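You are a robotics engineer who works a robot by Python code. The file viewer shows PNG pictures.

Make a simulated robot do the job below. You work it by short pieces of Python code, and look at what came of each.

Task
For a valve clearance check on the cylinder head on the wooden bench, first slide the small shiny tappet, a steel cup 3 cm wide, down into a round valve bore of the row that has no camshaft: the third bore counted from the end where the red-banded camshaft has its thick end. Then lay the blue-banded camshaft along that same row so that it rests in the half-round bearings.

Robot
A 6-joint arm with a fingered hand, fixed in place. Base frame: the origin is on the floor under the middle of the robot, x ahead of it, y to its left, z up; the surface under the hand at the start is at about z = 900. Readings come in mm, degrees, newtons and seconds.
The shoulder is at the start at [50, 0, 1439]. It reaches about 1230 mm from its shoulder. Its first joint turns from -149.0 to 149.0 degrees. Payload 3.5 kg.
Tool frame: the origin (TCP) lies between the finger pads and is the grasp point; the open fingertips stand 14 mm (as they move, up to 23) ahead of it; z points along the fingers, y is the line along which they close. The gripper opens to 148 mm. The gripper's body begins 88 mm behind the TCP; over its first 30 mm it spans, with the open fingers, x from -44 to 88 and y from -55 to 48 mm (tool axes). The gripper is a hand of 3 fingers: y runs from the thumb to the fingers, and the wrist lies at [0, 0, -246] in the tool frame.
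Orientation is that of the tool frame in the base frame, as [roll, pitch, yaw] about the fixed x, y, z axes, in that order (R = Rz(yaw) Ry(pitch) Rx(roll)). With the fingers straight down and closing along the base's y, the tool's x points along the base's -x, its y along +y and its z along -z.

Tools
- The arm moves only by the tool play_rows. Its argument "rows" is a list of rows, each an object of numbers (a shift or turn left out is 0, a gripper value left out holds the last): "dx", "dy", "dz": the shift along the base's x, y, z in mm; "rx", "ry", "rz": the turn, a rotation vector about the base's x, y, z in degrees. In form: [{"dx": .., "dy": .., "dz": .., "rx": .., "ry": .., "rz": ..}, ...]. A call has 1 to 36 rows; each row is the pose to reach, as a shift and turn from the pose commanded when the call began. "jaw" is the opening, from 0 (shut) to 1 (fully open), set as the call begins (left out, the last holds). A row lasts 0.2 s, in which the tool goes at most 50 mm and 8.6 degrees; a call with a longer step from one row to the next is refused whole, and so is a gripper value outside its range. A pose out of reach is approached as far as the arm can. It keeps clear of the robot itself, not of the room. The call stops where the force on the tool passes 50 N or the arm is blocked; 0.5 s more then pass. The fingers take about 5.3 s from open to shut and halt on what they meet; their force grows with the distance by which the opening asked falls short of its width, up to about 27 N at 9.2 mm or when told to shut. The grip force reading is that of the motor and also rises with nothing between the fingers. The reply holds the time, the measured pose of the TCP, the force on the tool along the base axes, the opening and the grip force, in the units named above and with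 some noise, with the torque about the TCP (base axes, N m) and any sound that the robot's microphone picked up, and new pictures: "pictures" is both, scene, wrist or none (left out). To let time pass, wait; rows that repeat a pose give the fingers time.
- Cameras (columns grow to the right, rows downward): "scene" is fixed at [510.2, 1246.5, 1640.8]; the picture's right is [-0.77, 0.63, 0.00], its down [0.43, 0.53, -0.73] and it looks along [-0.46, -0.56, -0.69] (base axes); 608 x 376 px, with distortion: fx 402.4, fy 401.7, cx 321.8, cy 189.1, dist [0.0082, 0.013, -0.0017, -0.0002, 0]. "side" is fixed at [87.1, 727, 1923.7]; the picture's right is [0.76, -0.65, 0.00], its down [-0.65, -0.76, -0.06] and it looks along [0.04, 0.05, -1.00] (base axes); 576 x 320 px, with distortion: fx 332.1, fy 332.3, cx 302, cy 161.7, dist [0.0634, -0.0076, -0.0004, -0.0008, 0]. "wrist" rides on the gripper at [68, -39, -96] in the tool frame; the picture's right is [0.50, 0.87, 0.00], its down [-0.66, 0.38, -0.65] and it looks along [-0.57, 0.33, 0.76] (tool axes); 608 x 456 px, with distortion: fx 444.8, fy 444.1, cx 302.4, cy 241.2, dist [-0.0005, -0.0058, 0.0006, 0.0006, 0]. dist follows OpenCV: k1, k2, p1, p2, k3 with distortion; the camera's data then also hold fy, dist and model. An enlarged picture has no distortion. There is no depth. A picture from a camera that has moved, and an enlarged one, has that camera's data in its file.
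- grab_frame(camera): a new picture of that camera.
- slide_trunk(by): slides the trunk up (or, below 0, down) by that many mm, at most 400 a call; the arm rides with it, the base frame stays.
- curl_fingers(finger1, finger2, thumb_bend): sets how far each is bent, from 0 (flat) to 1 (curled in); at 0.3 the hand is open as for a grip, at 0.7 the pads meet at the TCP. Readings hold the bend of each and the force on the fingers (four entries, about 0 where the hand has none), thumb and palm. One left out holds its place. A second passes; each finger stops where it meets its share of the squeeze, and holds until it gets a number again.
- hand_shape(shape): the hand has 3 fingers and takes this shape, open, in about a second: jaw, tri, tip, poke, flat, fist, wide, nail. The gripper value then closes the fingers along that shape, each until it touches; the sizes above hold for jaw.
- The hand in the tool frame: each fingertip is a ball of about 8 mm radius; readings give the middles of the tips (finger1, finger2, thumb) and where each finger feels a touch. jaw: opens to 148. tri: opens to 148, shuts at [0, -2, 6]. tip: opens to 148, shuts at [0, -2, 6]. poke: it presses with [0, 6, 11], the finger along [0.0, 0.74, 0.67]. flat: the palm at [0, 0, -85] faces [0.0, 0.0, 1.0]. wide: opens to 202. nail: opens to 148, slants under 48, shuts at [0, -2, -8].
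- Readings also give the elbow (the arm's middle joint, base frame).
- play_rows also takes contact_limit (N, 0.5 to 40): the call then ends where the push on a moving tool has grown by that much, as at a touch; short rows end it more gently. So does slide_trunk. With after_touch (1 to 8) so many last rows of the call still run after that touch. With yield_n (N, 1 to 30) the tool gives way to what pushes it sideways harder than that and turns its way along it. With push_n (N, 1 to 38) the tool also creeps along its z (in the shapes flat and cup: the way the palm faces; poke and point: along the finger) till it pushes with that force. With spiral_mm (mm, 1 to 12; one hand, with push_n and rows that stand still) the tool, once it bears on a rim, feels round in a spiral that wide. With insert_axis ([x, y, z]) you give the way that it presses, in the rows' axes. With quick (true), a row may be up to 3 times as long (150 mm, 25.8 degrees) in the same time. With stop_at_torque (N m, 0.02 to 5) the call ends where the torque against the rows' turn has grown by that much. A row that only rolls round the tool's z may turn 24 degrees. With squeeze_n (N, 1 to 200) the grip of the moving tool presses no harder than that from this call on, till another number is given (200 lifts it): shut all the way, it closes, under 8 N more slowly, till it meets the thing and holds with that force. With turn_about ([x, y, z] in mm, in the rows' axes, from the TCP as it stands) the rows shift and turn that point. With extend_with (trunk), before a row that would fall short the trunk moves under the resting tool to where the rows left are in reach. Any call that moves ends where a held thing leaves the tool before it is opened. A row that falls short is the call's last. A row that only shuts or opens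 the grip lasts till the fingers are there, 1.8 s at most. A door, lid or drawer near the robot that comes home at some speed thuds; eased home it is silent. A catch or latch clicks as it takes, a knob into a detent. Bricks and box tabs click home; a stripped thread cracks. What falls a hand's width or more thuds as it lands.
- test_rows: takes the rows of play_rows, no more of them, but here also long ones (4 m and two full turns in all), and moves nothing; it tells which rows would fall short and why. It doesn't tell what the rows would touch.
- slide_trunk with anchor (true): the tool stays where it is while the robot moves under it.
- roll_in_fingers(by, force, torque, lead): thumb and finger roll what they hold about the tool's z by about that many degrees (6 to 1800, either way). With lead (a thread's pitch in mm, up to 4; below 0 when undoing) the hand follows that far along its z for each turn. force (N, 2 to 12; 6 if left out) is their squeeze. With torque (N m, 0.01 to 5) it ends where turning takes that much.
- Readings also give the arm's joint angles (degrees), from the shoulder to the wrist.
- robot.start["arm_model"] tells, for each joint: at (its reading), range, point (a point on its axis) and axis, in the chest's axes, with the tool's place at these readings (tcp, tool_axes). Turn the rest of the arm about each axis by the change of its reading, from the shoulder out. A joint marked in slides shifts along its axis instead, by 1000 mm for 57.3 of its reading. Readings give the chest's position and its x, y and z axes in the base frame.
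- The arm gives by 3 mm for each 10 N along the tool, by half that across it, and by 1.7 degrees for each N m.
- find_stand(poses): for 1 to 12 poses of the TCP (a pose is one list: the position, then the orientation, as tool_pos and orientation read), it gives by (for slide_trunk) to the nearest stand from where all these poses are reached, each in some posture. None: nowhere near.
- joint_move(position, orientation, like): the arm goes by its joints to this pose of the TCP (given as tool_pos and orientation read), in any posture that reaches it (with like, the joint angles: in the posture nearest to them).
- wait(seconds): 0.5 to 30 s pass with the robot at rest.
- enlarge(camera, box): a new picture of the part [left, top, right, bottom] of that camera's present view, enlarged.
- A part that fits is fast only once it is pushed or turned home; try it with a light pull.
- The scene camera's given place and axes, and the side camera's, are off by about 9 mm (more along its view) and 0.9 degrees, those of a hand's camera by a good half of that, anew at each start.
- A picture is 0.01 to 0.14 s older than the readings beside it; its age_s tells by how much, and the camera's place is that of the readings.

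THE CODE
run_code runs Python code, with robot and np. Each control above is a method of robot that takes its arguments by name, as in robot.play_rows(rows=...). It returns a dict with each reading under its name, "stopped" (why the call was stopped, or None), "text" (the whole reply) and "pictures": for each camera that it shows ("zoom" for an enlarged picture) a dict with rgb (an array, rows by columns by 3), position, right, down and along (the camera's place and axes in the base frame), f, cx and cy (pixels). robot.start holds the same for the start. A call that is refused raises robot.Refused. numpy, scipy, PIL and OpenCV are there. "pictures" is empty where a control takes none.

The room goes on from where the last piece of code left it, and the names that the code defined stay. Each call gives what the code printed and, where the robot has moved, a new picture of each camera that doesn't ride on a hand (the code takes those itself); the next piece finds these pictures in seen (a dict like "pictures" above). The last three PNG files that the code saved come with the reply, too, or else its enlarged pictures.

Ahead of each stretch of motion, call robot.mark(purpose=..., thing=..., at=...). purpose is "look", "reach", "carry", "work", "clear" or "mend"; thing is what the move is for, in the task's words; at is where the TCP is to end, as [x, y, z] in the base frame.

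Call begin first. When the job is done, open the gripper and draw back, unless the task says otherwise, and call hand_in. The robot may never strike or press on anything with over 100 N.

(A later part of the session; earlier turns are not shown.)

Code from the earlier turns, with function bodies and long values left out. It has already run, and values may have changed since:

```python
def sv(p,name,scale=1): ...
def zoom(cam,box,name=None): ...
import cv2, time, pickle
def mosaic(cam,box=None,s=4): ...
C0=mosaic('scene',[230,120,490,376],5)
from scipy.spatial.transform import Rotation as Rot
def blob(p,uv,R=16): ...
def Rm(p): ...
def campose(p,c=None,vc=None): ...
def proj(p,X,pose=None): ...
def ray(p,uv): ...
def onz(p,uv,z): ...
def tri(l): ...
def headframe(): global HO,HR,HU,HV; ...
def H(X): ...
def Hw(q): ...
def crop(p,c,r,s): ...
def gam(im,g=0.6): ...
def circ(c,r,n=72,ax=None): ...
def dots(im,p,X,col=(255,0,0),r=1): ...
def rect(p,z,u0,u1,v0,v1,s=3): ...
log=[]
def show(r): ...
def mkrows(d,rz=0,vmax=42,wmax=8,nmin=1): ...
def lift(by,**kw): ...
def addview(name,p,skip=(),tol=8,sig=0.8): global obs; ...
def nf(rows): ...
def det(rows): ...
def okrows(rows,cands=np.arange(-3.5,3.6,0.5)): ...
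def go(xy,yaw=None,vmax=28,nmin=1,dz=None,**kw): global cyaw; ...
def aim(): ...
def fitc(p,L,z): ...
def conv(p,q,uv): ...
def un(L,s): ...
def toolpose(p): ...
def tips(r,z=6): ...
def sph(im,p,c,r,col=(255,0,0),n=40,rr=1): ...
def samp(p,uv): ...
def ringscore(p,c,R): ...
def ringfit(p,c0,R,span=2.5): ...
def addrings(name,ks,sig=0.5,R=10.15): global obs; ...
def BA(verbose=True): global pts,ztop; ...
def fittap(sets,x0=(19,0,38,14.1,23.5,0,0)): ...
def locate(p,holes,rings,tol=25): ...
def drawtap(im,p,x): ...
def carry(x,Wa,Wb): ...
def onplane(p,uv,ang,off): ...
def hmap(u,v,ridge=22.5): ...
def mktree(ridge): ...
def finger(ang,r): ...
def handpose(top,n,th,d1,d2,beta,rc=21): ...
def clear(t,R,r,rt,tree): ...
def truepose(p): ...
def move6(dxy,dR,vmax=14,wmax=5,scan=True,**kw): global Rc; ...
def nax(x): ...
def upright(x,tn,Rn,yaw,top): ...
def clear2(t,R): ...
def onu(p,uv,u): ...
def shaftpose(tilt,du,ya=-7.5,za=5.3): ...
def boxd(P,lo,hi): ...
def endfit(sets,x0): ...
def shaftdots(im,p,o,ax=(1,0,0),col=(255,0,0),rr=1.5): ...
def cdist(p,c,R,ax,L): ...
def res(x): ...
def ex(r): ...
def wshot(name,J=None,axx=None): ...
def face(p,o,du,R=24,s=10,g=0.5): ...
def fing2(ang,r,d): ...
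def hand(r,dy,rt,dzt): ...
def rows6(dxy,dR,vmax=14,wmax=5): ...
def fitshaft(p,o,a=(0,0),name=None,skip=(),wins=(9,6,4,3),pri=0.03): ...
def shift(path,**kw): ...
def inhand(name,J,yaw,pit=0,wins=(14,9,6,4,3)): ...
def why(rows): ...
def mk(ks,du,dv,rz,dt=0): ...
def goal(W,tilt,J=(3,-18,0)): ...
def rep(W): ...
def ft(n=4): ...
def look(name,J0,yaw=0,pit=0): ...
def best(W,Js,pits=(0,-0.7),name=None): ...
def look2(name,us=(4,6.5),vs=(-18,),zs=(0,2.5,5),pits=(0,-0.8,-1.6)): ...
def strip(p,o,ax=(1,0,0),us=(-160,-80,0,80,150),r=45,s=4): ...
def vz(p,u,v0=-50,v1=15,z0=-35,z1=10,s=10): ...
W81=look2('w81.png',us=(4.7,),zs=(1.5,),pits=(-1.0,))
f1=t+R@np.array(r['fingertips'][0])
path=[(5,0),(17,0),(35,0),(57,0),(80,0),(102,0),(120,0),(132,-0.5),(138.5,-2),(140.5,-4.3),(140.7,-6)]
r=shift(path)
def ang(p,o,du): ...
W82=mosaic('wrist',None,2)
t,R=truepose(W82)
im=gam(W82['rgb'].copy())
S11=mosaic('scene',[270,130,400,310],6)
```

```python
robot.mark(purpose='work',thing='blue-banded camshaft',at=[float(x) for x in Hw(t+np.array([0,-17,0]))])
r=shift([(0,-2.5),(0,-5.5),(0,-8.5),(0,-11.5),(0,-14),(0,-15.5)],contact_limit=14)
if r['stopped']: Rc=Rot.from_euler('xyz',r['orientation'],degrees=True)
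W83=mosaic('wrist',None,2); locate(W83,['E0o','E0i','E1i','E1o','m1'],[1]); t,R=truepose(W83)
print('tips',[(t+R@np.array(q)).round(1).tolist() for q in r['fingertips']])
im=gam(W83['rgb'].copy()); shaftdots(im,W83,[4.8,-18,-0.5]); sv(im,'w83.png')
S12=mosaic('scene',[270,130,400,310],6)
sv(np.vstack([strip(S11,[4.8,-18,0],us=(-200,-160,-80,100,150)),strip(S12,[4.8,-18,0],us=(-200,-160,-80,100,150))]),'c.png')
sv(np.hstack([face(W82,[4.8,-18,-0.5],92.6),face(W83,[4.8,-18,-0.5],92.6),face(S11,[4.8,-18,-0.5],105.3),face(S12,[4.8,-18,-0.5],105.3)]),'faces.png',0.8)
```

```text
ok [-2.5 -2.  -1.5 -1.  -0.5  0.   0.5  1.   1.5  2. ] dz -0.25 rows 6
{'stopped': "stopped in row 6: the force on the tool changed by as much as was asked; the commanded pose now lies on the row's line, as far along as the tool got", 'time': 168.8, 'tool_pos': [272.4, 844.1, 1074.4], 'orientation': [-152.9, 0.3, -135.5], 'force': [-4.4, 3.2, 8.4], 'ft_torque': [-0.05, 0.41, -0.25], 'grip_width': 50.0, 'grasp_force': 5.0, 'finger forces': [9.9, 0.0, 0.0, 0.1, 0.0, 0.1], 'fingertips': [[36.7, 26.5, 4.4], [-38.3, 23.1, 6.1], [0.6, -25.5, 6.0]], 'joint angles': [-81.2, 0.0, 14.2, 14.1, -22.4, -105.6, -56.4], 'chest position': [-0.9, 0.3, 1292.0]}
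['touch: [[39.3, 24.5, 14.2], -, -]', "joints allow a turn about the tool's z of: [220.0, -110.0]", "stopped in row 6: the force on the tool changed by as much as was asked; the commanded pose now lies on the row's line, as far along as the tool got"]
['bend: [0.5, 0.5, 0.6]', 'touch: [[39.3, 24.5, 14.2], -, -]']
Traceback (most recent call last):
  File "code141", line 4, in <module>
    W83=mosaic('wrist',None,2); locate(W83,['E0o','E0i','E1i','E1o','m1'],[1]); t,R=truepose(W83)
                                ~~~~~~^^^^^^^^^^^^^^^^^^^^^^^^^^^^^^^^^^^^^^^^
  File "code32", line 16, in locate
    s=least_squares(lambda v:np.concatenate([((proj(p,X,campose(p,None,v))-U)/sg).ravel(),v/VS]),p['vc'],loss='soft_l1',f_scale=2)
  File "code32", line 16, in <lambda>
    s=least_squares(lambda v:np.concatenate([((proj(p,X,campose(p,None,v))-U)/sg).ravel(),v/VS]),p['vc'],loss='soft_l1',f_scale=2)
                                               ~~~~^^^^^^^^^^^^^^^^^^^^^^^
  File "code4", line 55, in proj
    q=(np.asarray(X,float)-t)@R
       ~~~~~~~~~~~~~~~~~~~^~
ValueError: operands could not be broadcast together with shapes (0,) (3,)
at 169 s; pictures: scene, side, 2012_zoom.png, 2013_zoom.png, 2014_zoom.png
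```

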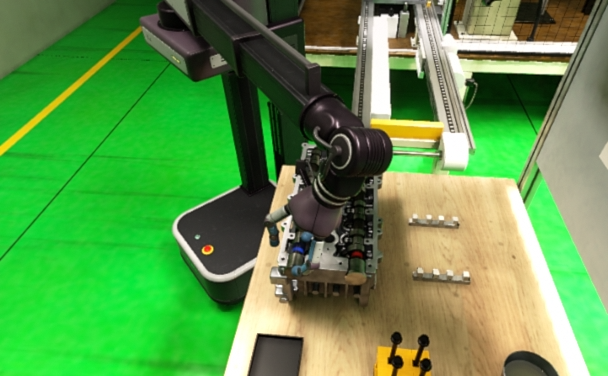

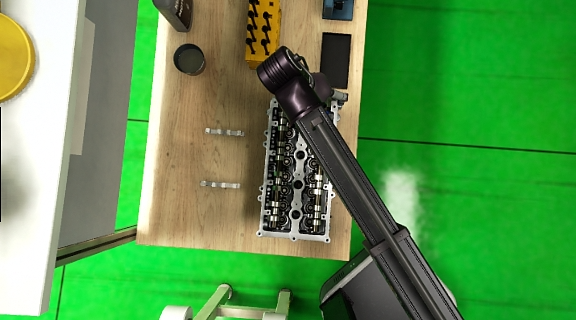

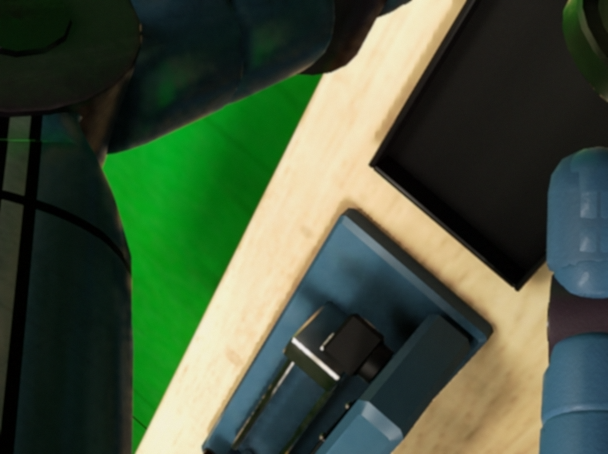

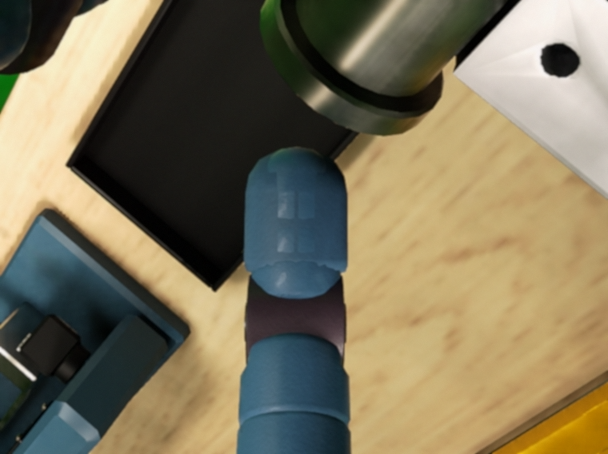

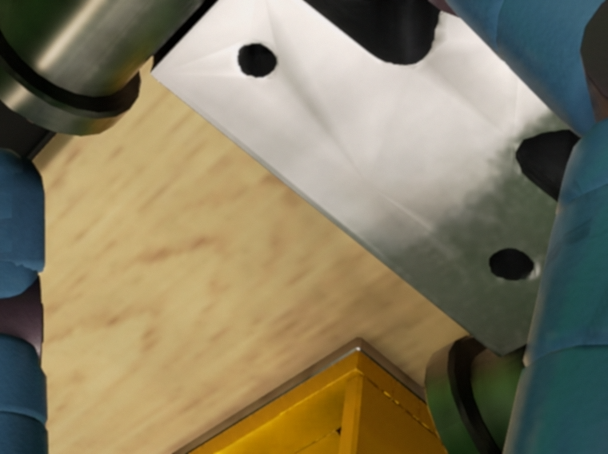

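```python
W83['vc']=W82['vc'].copy(); t,R=truepose(W83)
print('tips',[(t+R@np.array(q)).round(1).tolist() for q in r['fingertips']], t+R@np.array([39.3,24.5,14.2]))
im=gam(W83['rgb'].copy()); shaftdots(im,W83,[4.8,-18,-0.5]); dots(im,W83,[pts[n] for n in ('E0o','E0i','E1i','E1o')],(0,255,0),3); sv(im,'w83.png')
S12=mosaic('scene',[270,130,400,310],6)
sv(np.vstack([strip(S11,[4.8,-18,0],us=(-200,-160,-80,100,150)),strip(S12,[4.8,-18,0],us=(-200,-160,-80,100,150))]),'c.png')
sv(np.hstack([face(W82,[4.8,-18,-0.5],92.6),face(W83,[4.8,-18,-0.5],92.6),face(S11,[4.8,-18,-0.5],105.3),face(S12,[4.8,-18,-0.5],105.3)]),'faces.png',0.8)
```

```text
tips [[102.2, -5.5, 22.4], [177.1, -9.8, 22.6], [137.9, -52.8, 44.7]] [ 99.54 -11.72  14.54]
at 169 s; pictures: w83.png, c.png, faces.png
```

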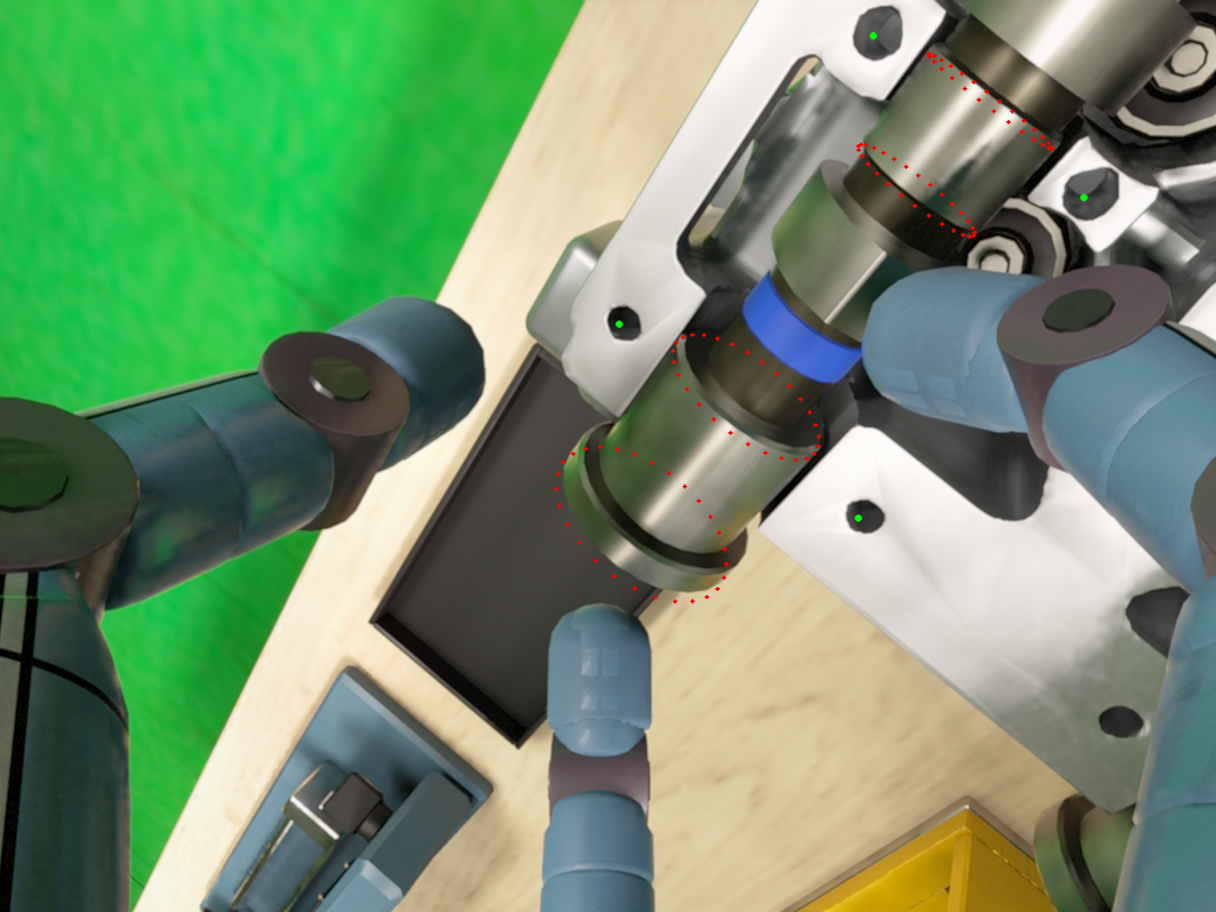

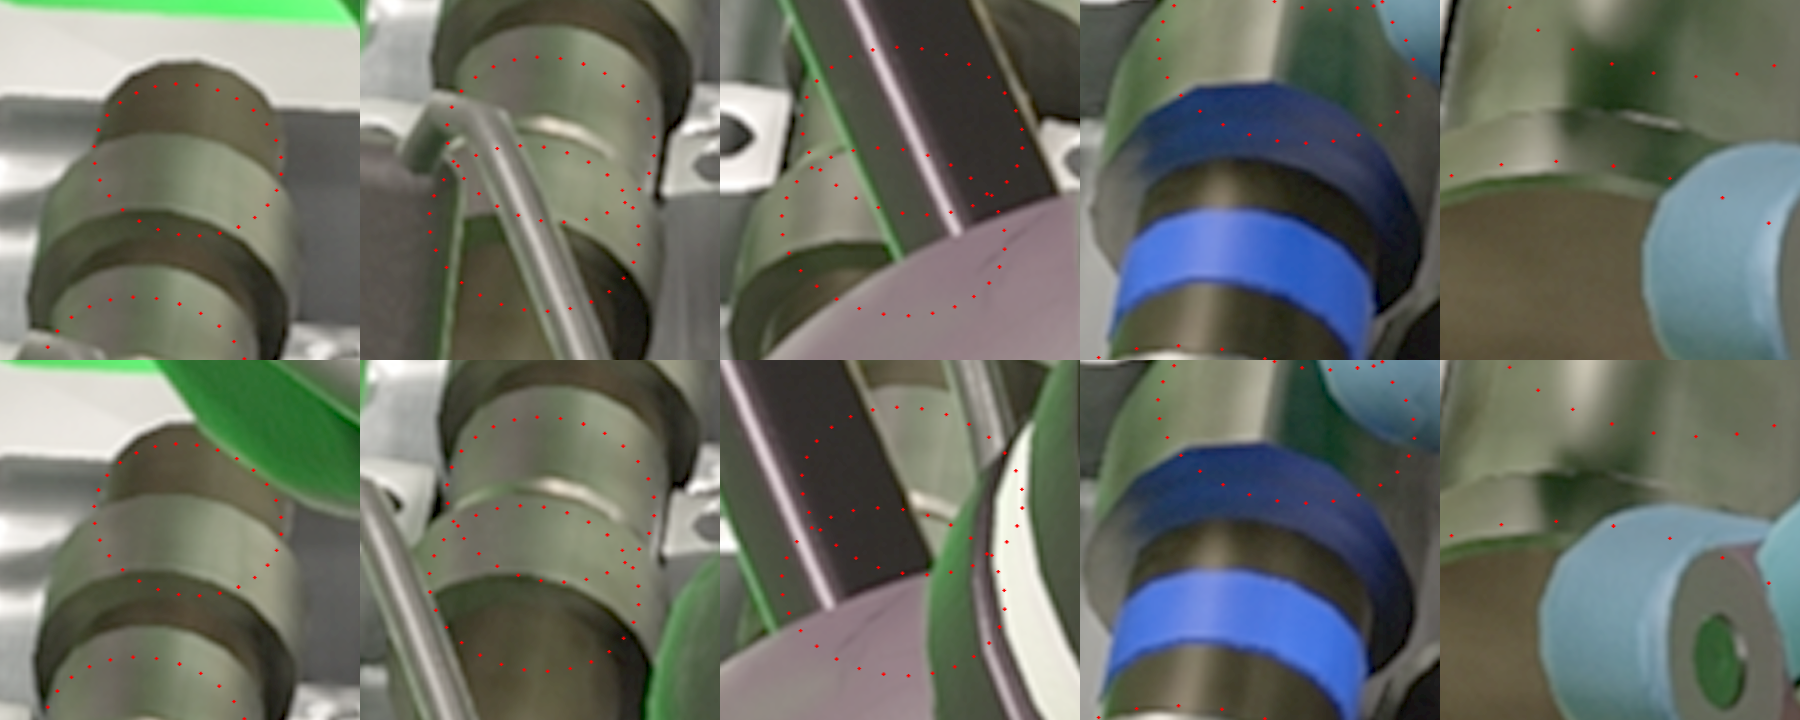

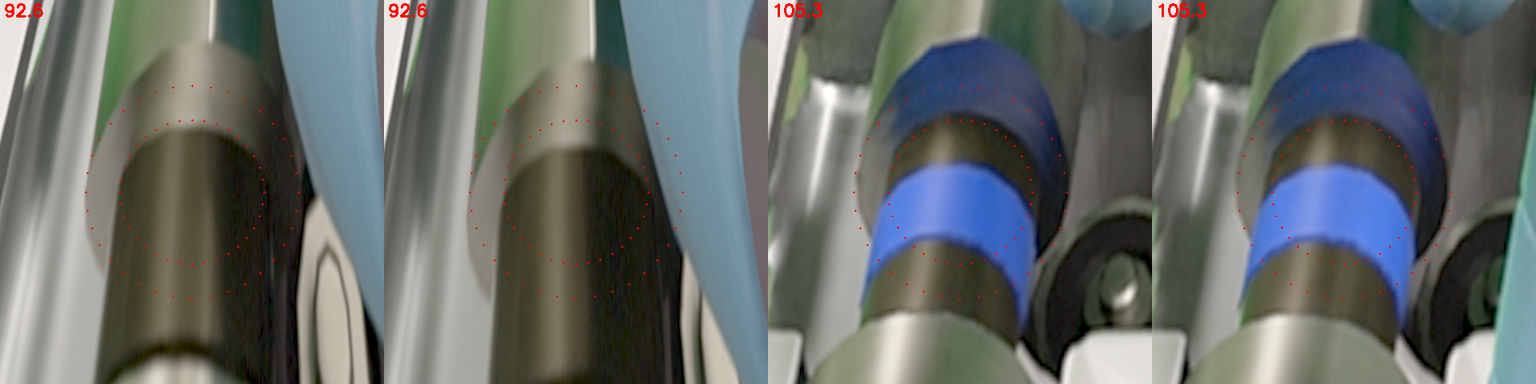

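```python
Rc=Rot.from_euler('xyz',[-152.0,1.3,-134.8],degrees=True)
def arc(path):
    rows=[]; f=np.array([36.7,26.5,4.4])
    for dv,dz in path:
        dR=Rot.from_rotvec(HR@np.array([-dz/1.67,0,0]),degrees=True)
        d=HR@np.array([0,dv,0])-((dR*Rc).apply(f)-Rc.apply(f)); z=(dR*Rc).apply([0,0,246])[2]-Rc.apply([0,0,246])[2]; rv=dR.as_rotvec(degrees=True)
        rows.append(dict(dx=float(d[0]),dy=float(d[1]),dz=float(z),rx=float(rv[0]),ry=float(rv[1]),rz=float(rv[2])))
    return rows,dR
rows,dR=arc([(-3.5,1.7),(-7,3.4),(-10.5,4.7),(-14,5.3),(-17,5.4),(-19.5,5.0)])
r=show(robot.play_rows(rows=okrows(rows),contact_limit=12)); ex(r); Rc=dR*Rc
def chk():
    W=mosaic('wrist',None,2); W['vc']=W82['vc'].copy(); t,R=truepose(W)
    print('tips',[(t+R@np.array(q)).round(1).tolist() for q in log[-1]['fingertips']])
    im=gam(W['rgb'].copy()); shaftdots(im,W,[4.8,-18,-0.5]); dots(im,W,[pts[n] for n in ('E0o','E0i','E1i','E1o')],(0,255,0),3); sv(im,'w83.png')
    S=mosaic('scene',[270,130,400,310],6)
    sv(np.vstack([strip(S11,[4.8,-18,0],us=(-200,-160,-80,100,150)),strip(S,[4.8,-18,0],us=(-200,-160,-80,100,150))]),'c.png')
    sv(np.hstack([face(W82,[4.8,-18,-0.5],92.6),face(W,[4.8,-18,-0.5],92.6),face(S11,[4.8,-18,-0.5],105.3),face(S,[4.8,-18,-0.5],105.3)]),'faces.png',0.8)
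    return W,S
W84,S13=chk()
```

```text
ok [-2.  -1.5 -1.  -0.5  0.   0.5  1.   1.5  2.   2.5] dz 0.25 rows 6
{'stopped': "stopped in row 6: the force on the tool changed by as much as was asked; the commanded pose now lies on the row's line, as far along as the tool got", 'time': 170.9, 'tool_pos': [276.8, 833.3, 1077.6], 'orientation': [-151.4, -0.2, -135.7], 'force': [-6.5, 5.9, 14.3], 'ft_torque': [0.06, 0.74, -0.27], 'grip_width': 48.3, 'grasp_force': 8.9, 'finger forces': [17.4, 0.0, 0.0, 0.1, 0.1, 0.1], 'fingertips': [[33.1, 27.9, 3.0], [-38.3, 23.1, 6.1], [0.6, -25.5, 6.0]], 'joint angles': [-81.0, 0.0, 14.1, 14.0, -23.5, -106.8, -56.8], 'chest position': [-1.3, 0.0, 1292.0]}
['touch: [[30.0, 31.0, 12.2], -, -]', "joints allow a turn about the tool's z of: [230.0, -110.0]", "stopped in row 6: the force on the tool changed by as much as was asked; the commanded pose now lies on the row's line, as far along as the tool got"]
['bend: [0.52, 0.5, 0.6]', 'touch: [[30.0, 31.0, 12.2], -, -]']
tips [[102.8, -14.5, 24.5], [174.1, -21.2, 23.7], [134.8, -63.3, 47.3]]
at 171 s; pictures: scene, side, w83.png, c.png, faces.png
```

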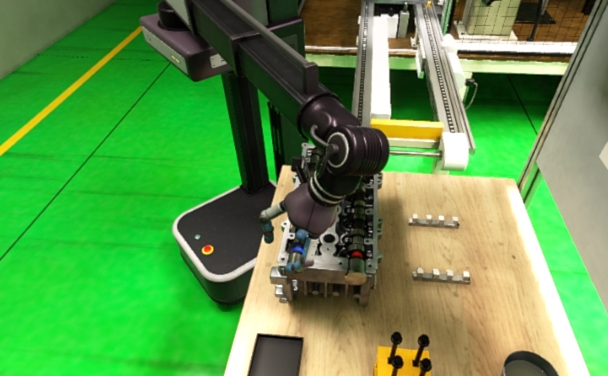

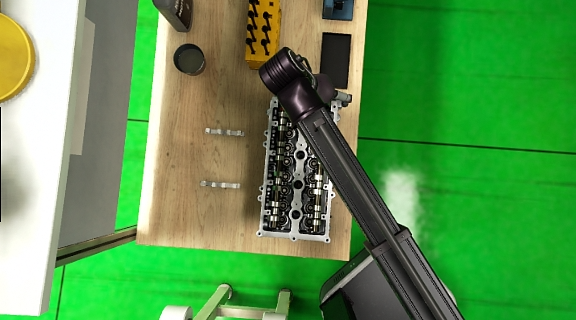

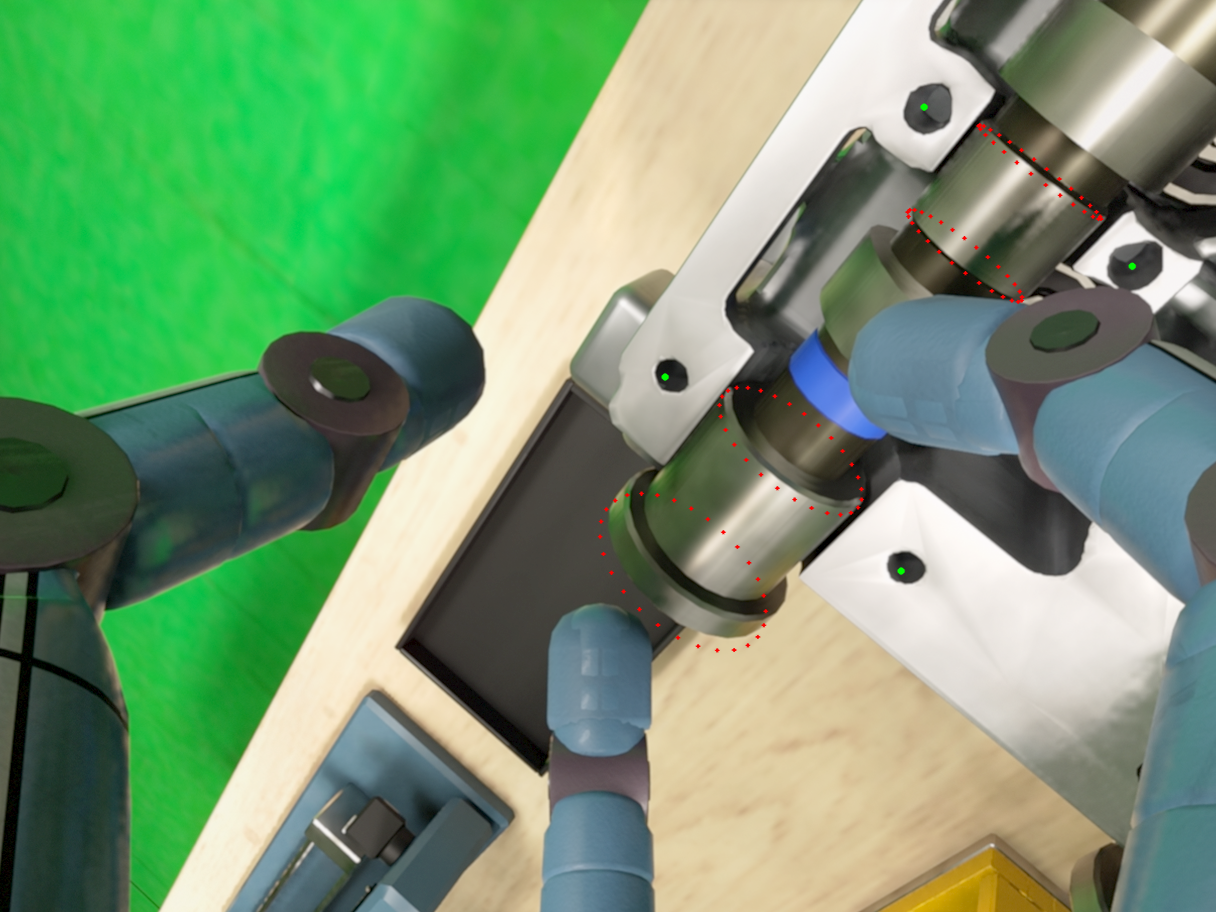

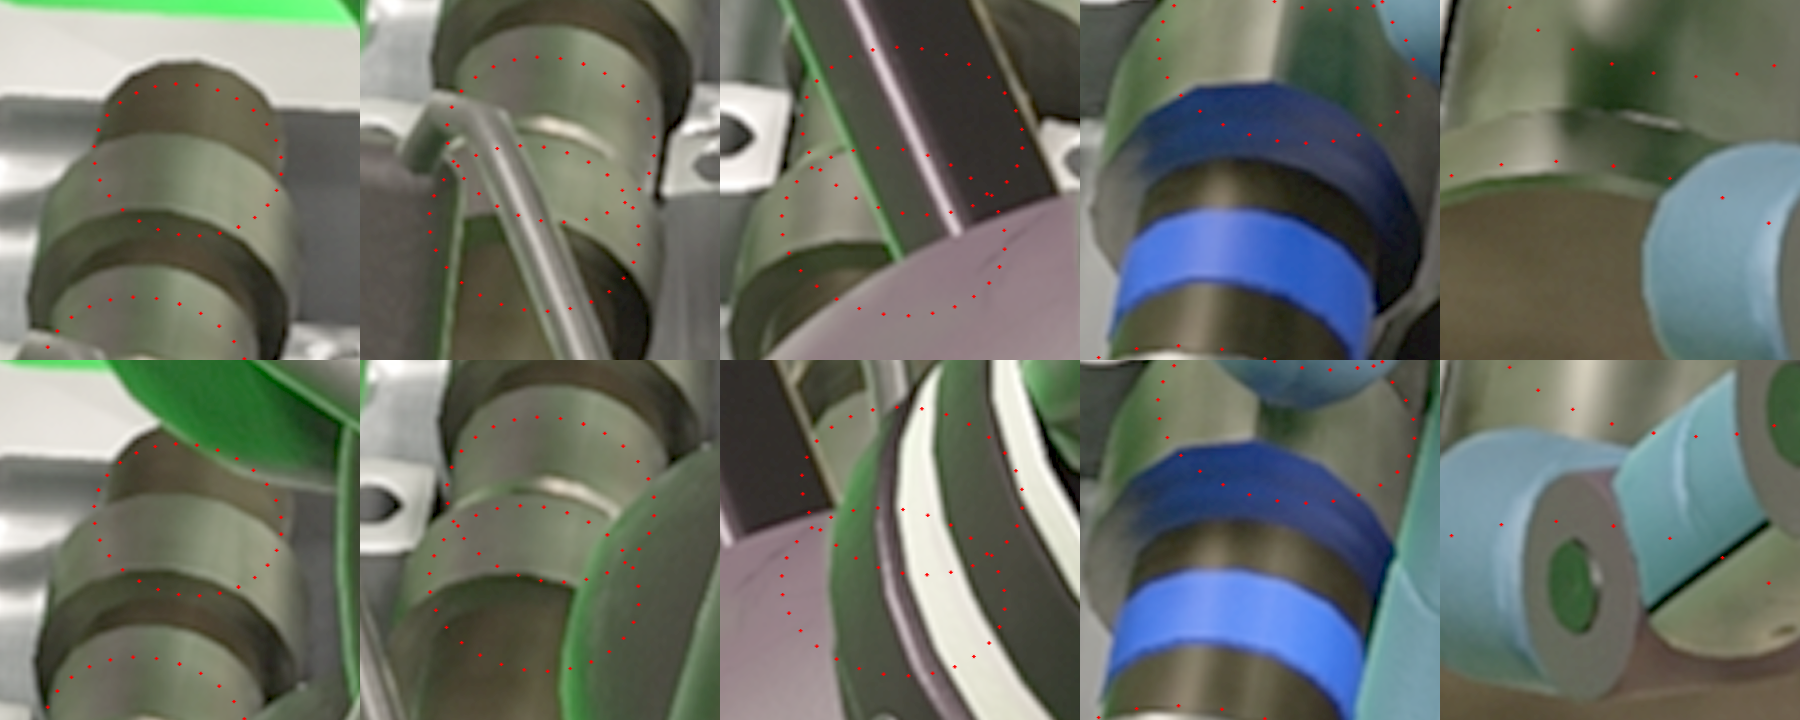

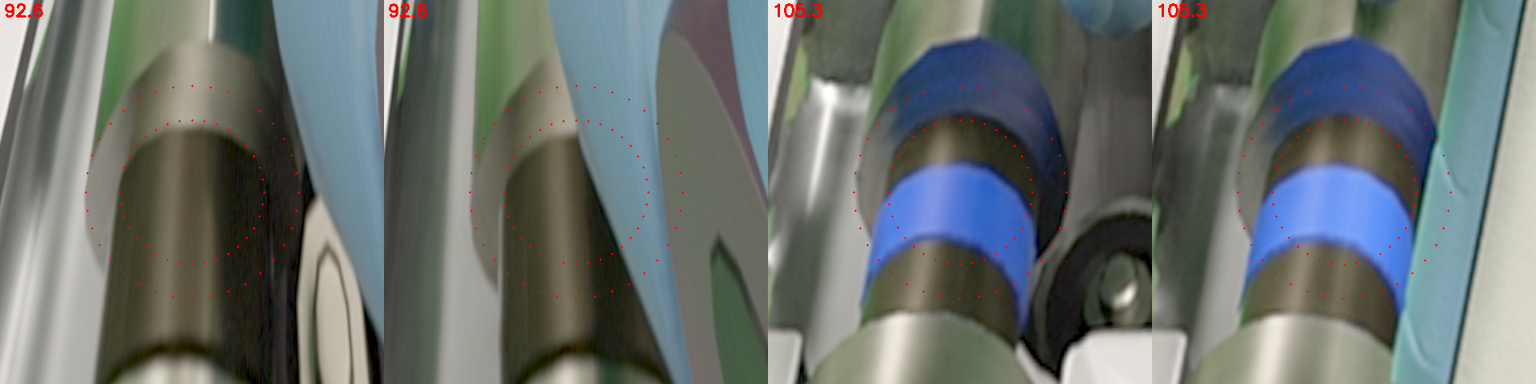

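```python
_,Rg=shaftpose(-1,0); th=np.array([0.6,-25.5,6.0]); tg=np.array([23.5,-33.3,17])-Rg@th
robot.mark(purpose='reach',thing='blue-banded camshaft',at=[float(x) for x in Hw(tg)])
r=lift(35); ex(r)
if r['stopped']: Rc=Rot.from_euler('xyz',r['orientation'],degrees=True)
W85=mosaic('wrist',None,2); W85['vc']=W82['vc'].copy(); tn,Rn=truepose(W85); print(tn,Rc.as_euler('xyz',degrees=True))
zend=tn[2]-246*(1+Rn[2,2]); print('TCP z after roll',zend)
if r['stopped'] is None and zend>38:
    Rc=Rot.from_euler('xyz',r['orientation'],degrees=True)
    r=move6((HR@(tg-tn))[:2],Rot.from_matrix(HR@Rg@Rn.T@HR.T),vmax=20); ex(r)
    W86=look2('w86.png',us=(4.7,),zs=(1.2,),pits=(-1.1,))
```

```text
{'stopped': None, 'time': 172.1, 'tool_pos': [279.3, 833.9, 1114.2], 'orientation': [-150.4, 0.8, -135.2], 'force': [0.6, 0.7, -0.1], 'ft_torque': [0.04, -0.01, 0.01], 'grip_width': 48.3, 'grasp_force': 0.0, 'finger forces': [0.2, 0.1, 0.1, 0.0, 0.1, 0.1], 'fingertips': [[36.1, 25.6, 5.1], [-38.3, 23.1, 6.1], [0.6, -25.5, 6.0]], 'joint angles': [-81.2, 0.0, 14.0, 14.0, -25.0, -106.5, -57.1], 'chest position': [-0.7, -1.2, 1328.4]}
['bend: [0.51, 0.5, 0.6]']
[136.11 -42.22  78.86] [-149.01    1.29 -134.73]
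TCP z after roll 46.54199713084698
ok [-1.5 -1.  -0.5  0.   0.5  1.   1.5  2. ] dz 0.25 rows 10
{'stopped': None, 'time': 174.6, 'tool_pos': [177.0, 777.6, 1082.3], 'orientation': [179.2, -0.3, -135.2], 'force': [-0.3, 0.0, 0.2], 'ft_torque': [-0.01, -0.03, 0.0], 'grip_width': 48.3, 'grasp_force': 0.0, 'finger forces': [0.0, 0.0, 0.0, 0.1, 0.1, 0.1], 'fingertips': [[36.1, 25.6, 5.1], [-38.3, 23.1, 6.1], [0.6, -25.5, 6.0]], 'joint angles': [-80.5, 0.0, 9.9, 9.9, 0.9, -89.6, -54.3], 'chest position': [-0.6, -1.2, 1328.4]}
["joints allow a turn about the tool's z of: [220.0, -110.0]"]
['bend: [0.51, 0.5, 0.6]']
{'E0o': 0.3, 'E1i': 0.4, 'E2i': 0.5, 'm2': 0.3, 'ring4': 0.1} [-0.66  0.13 -0.28 -0.   -0.05 -0.01]
[(36, [3.6, -18.3, 3.4])]
n 36 med 0.25 J [  3.54 -18.31   3.47] yaw,pitch [-0.21 -1.83] in tool [ 21.14 -11.84  42.73] [0.06 1.65]
J [  3.54 -18.31   3.47] yaw,pitch [-0.21 -1.83] thin [-159.37  -17.72    8.68] thick [140.47 -18.8   -0.91] tips [[-11.1, 18.6, 41.7], [63.3, 15.7, 40.5], [24.1, -32.6, 39.9]]
TCP [24.88 -7.25 46.31]
at 175 s; pictures: scene, side, w86.png
```

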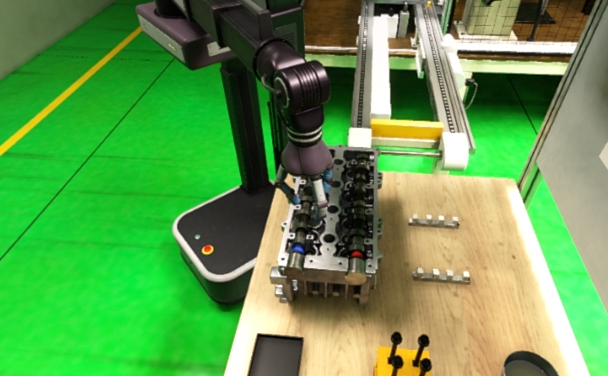

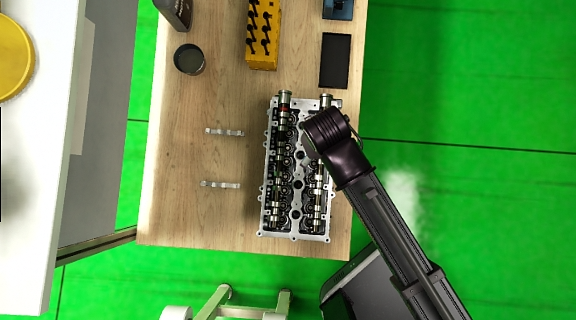

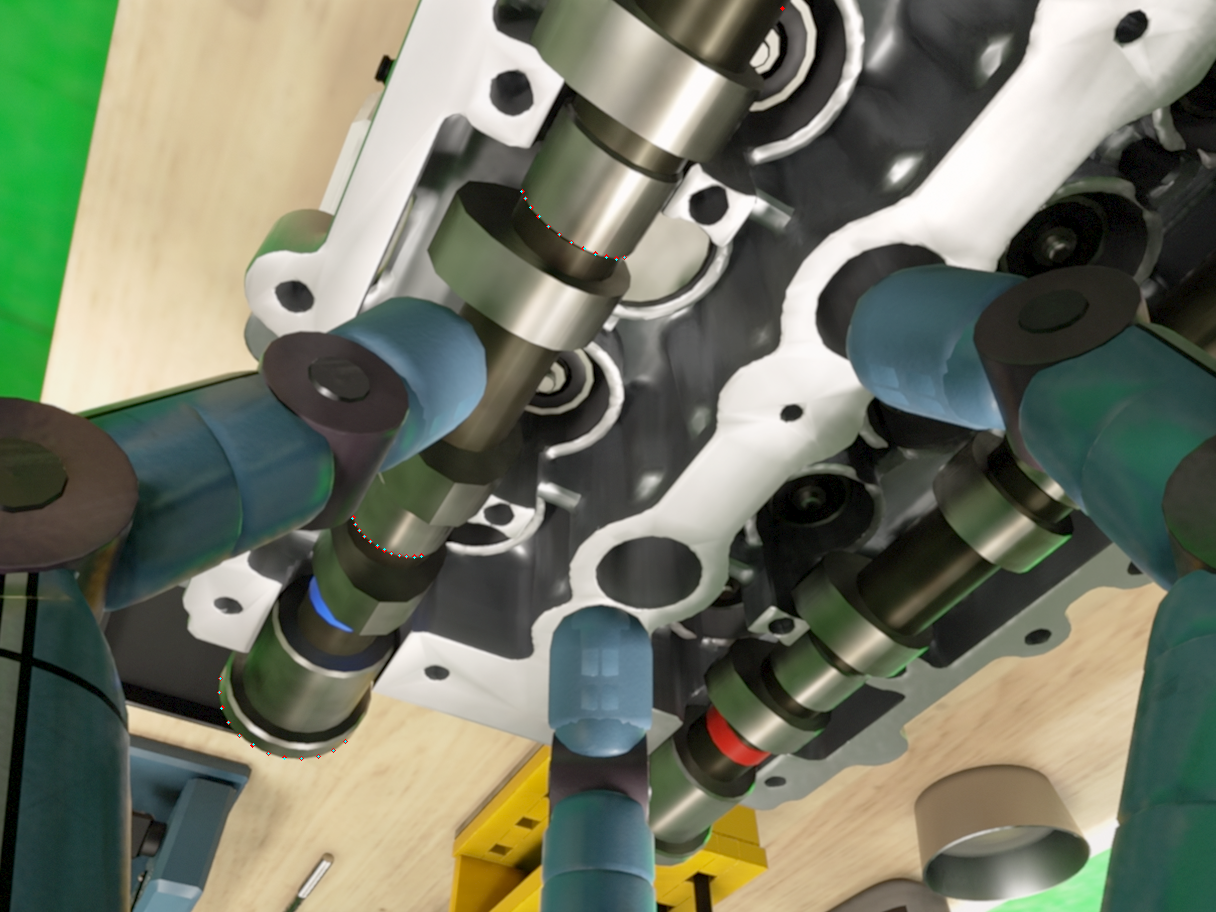

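```python
t,R=truepose(W86)
robot.mark(purpose='work',thing='blue-banded camshaft',at=[float(x) for x in Hw(t+np.array([0,0,-29]))])
r=lift(-28,contact_limit=22); ex(r)
if r['stopped']: Rc=Rot.from_euler('xyz',r['orientation'],degrees=True)
def chk2():
    W=mosaic('wrist',None,2); W['vc']=W86['vc'].copy(); t,R=truepose(W)
    print('tips',[(t+R@np.array(q)).round(1).tolist() for q in log[-1]['fingertips']])
    sv(gam(W['rgb'].copy()),'w87.png')
    S=mosaic('scene',[270,130,400,310],6)
    sv(np.vstack([strip(S11,[4.8,-18,0],us=(-200,-160,-80,100,150)),strip(S,[4.8,-18,0],us=(-200,-160,-80,100,150))]),'c.png')
    sv(np.hstack([face(S,[4.8,-22,4],25.3),face(S11,[4.8,-18,-0.5],105.3),face(S,[4.8,-18,-0.5],105.3)]),'faces.png')
    return W,S
W87,S14=chk2()
```

```text
{'stopped': None, 'time': 177.3, 'tool_pos': [178.0, 776.8, 1054.6], 'orientation': [179.6, -0.2, -135.2], 'force': [1.0, -0.7, 9.2], 'ft_torque': [-0.21, -0.2, 0.0], 'grip_width': 49.0, 'grasp_force': 4.0, 'finger forces': [0.1, 0.0, 0.0, 0.0, 8.9, 0.0], 'fingertips': [[36.1, 25.6, 5.1], [-38.3, 23.1, 6.1], [0.0, -26.5, 6.0]], 'joint angles': [-80.6, 0.0, 10.0, 9.9, 0.4, -89.9, -54.2], 'chest position': [-1.3, -1.0, 1299.8]}
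['touch: [-, -, [0.2, -24.3, 10.8]]']
['bend: [0.51, 0.5, 0.6]', 'touch: [-, -, [0.2, -24.3, 10.8]]']
tips [[-11.8, 18.0, 14.0], [62.6, 15.3, 12.7], [24.1, -34.2, 12.6]]
at 177 s; pictures: scene, side, w87.png, c.png, faces.png
```

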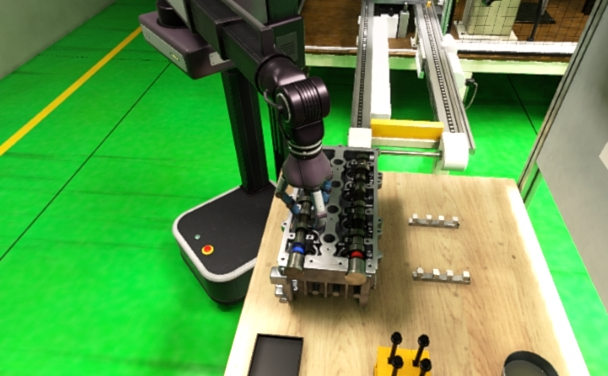

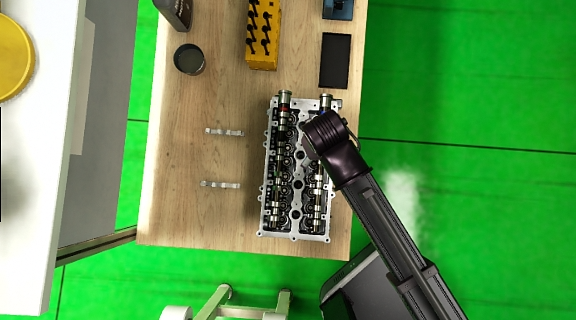

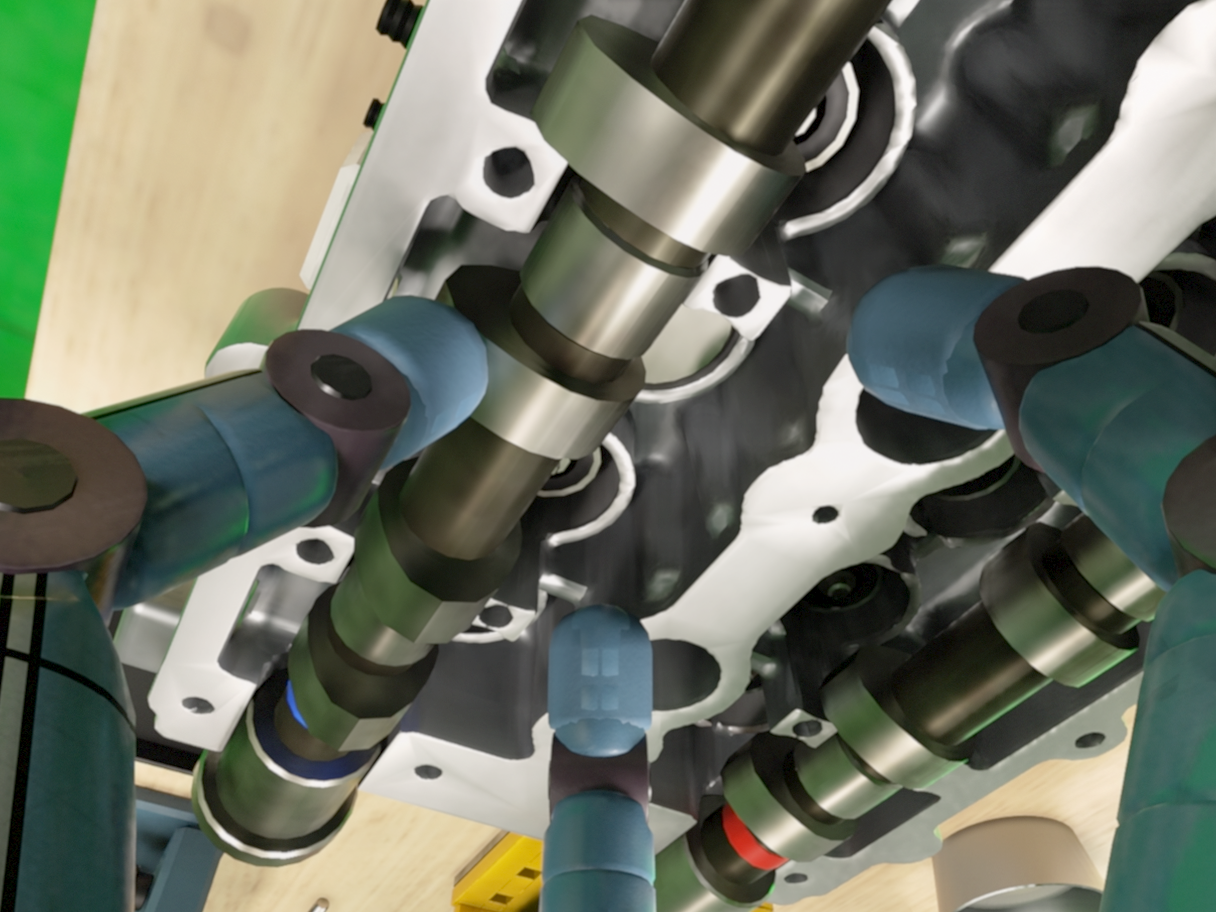

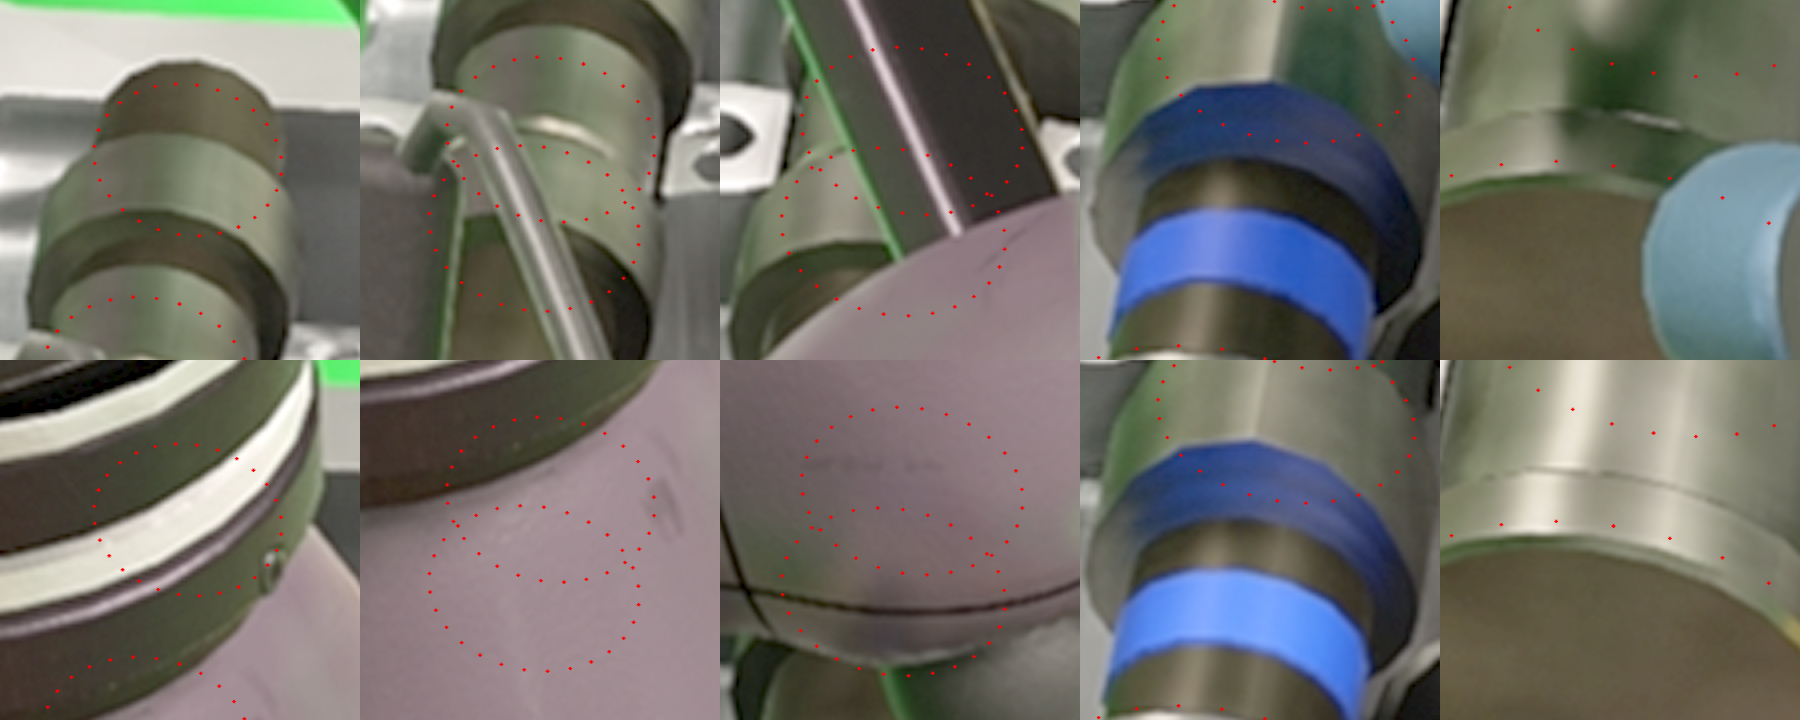

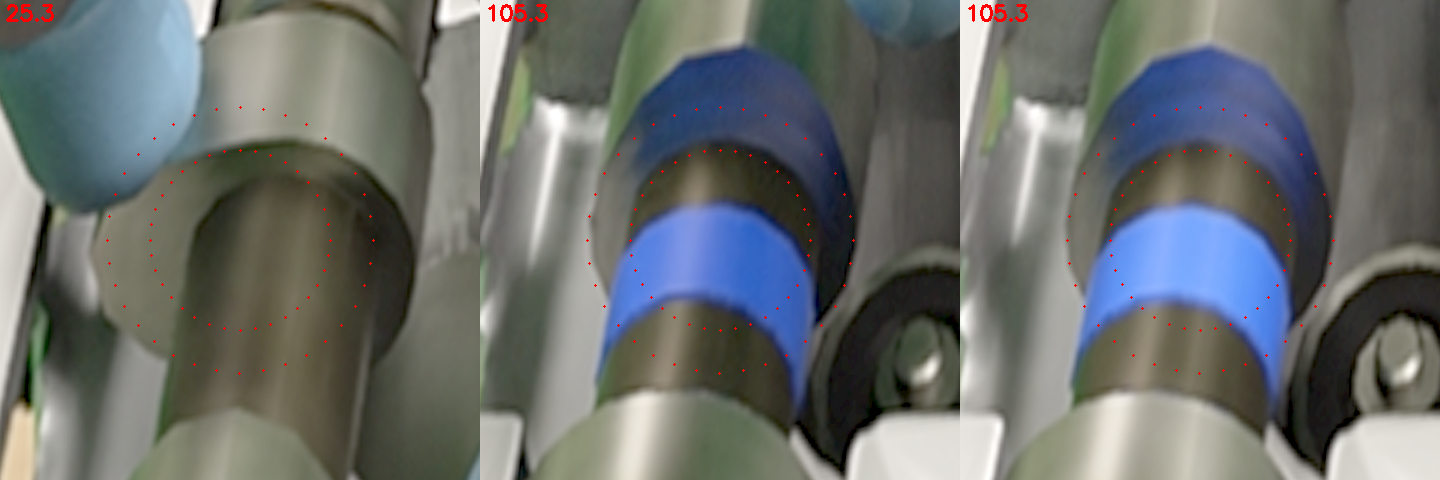

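```python
r=lift(-3); ex(r)
W88,S15=chk2()
```

```text
{'stopped': None, 'time': 178.3, 'tool_pos': [180.2, 773.8, 1053.8], 'orientation': [179.8, -0.2, -135.3], 'force': [4.4, -4.5, 12.7], 'ft_torque': [-0.27, -0.25, 0.01], 'grip_width': 46.6, 'grasp_force': 8.1, 'finger forces': [0.0, 0.0, 0.1, 0.0, 15.4, 0.0], 'fingertips': [[36.1, 25.6, 5.1], [-38.3, 23.1, 6.1], [0.0, -25.0, 6.5]], 'joint angles': [-80.5, 0.0, 9.9, 9.9, 0.3, -90.1, -54.2], 'chest position': [-0.4, -1.0, 1297.8]}
['touch: [-, -, [0.1, -22.2, 10.6]]']
['bend: [0.51, 0.5, 0.61]', 'touch: [-, -, [0.1, -22.2, 10.6]]']
tips [[-9.6, 13.3, 13.1], [64.8, 10.2, 12.0], [26.1, -37.6, 11.5]]
at 178 s; pictures: scene, side, w87.png, c.png, faces.png
```

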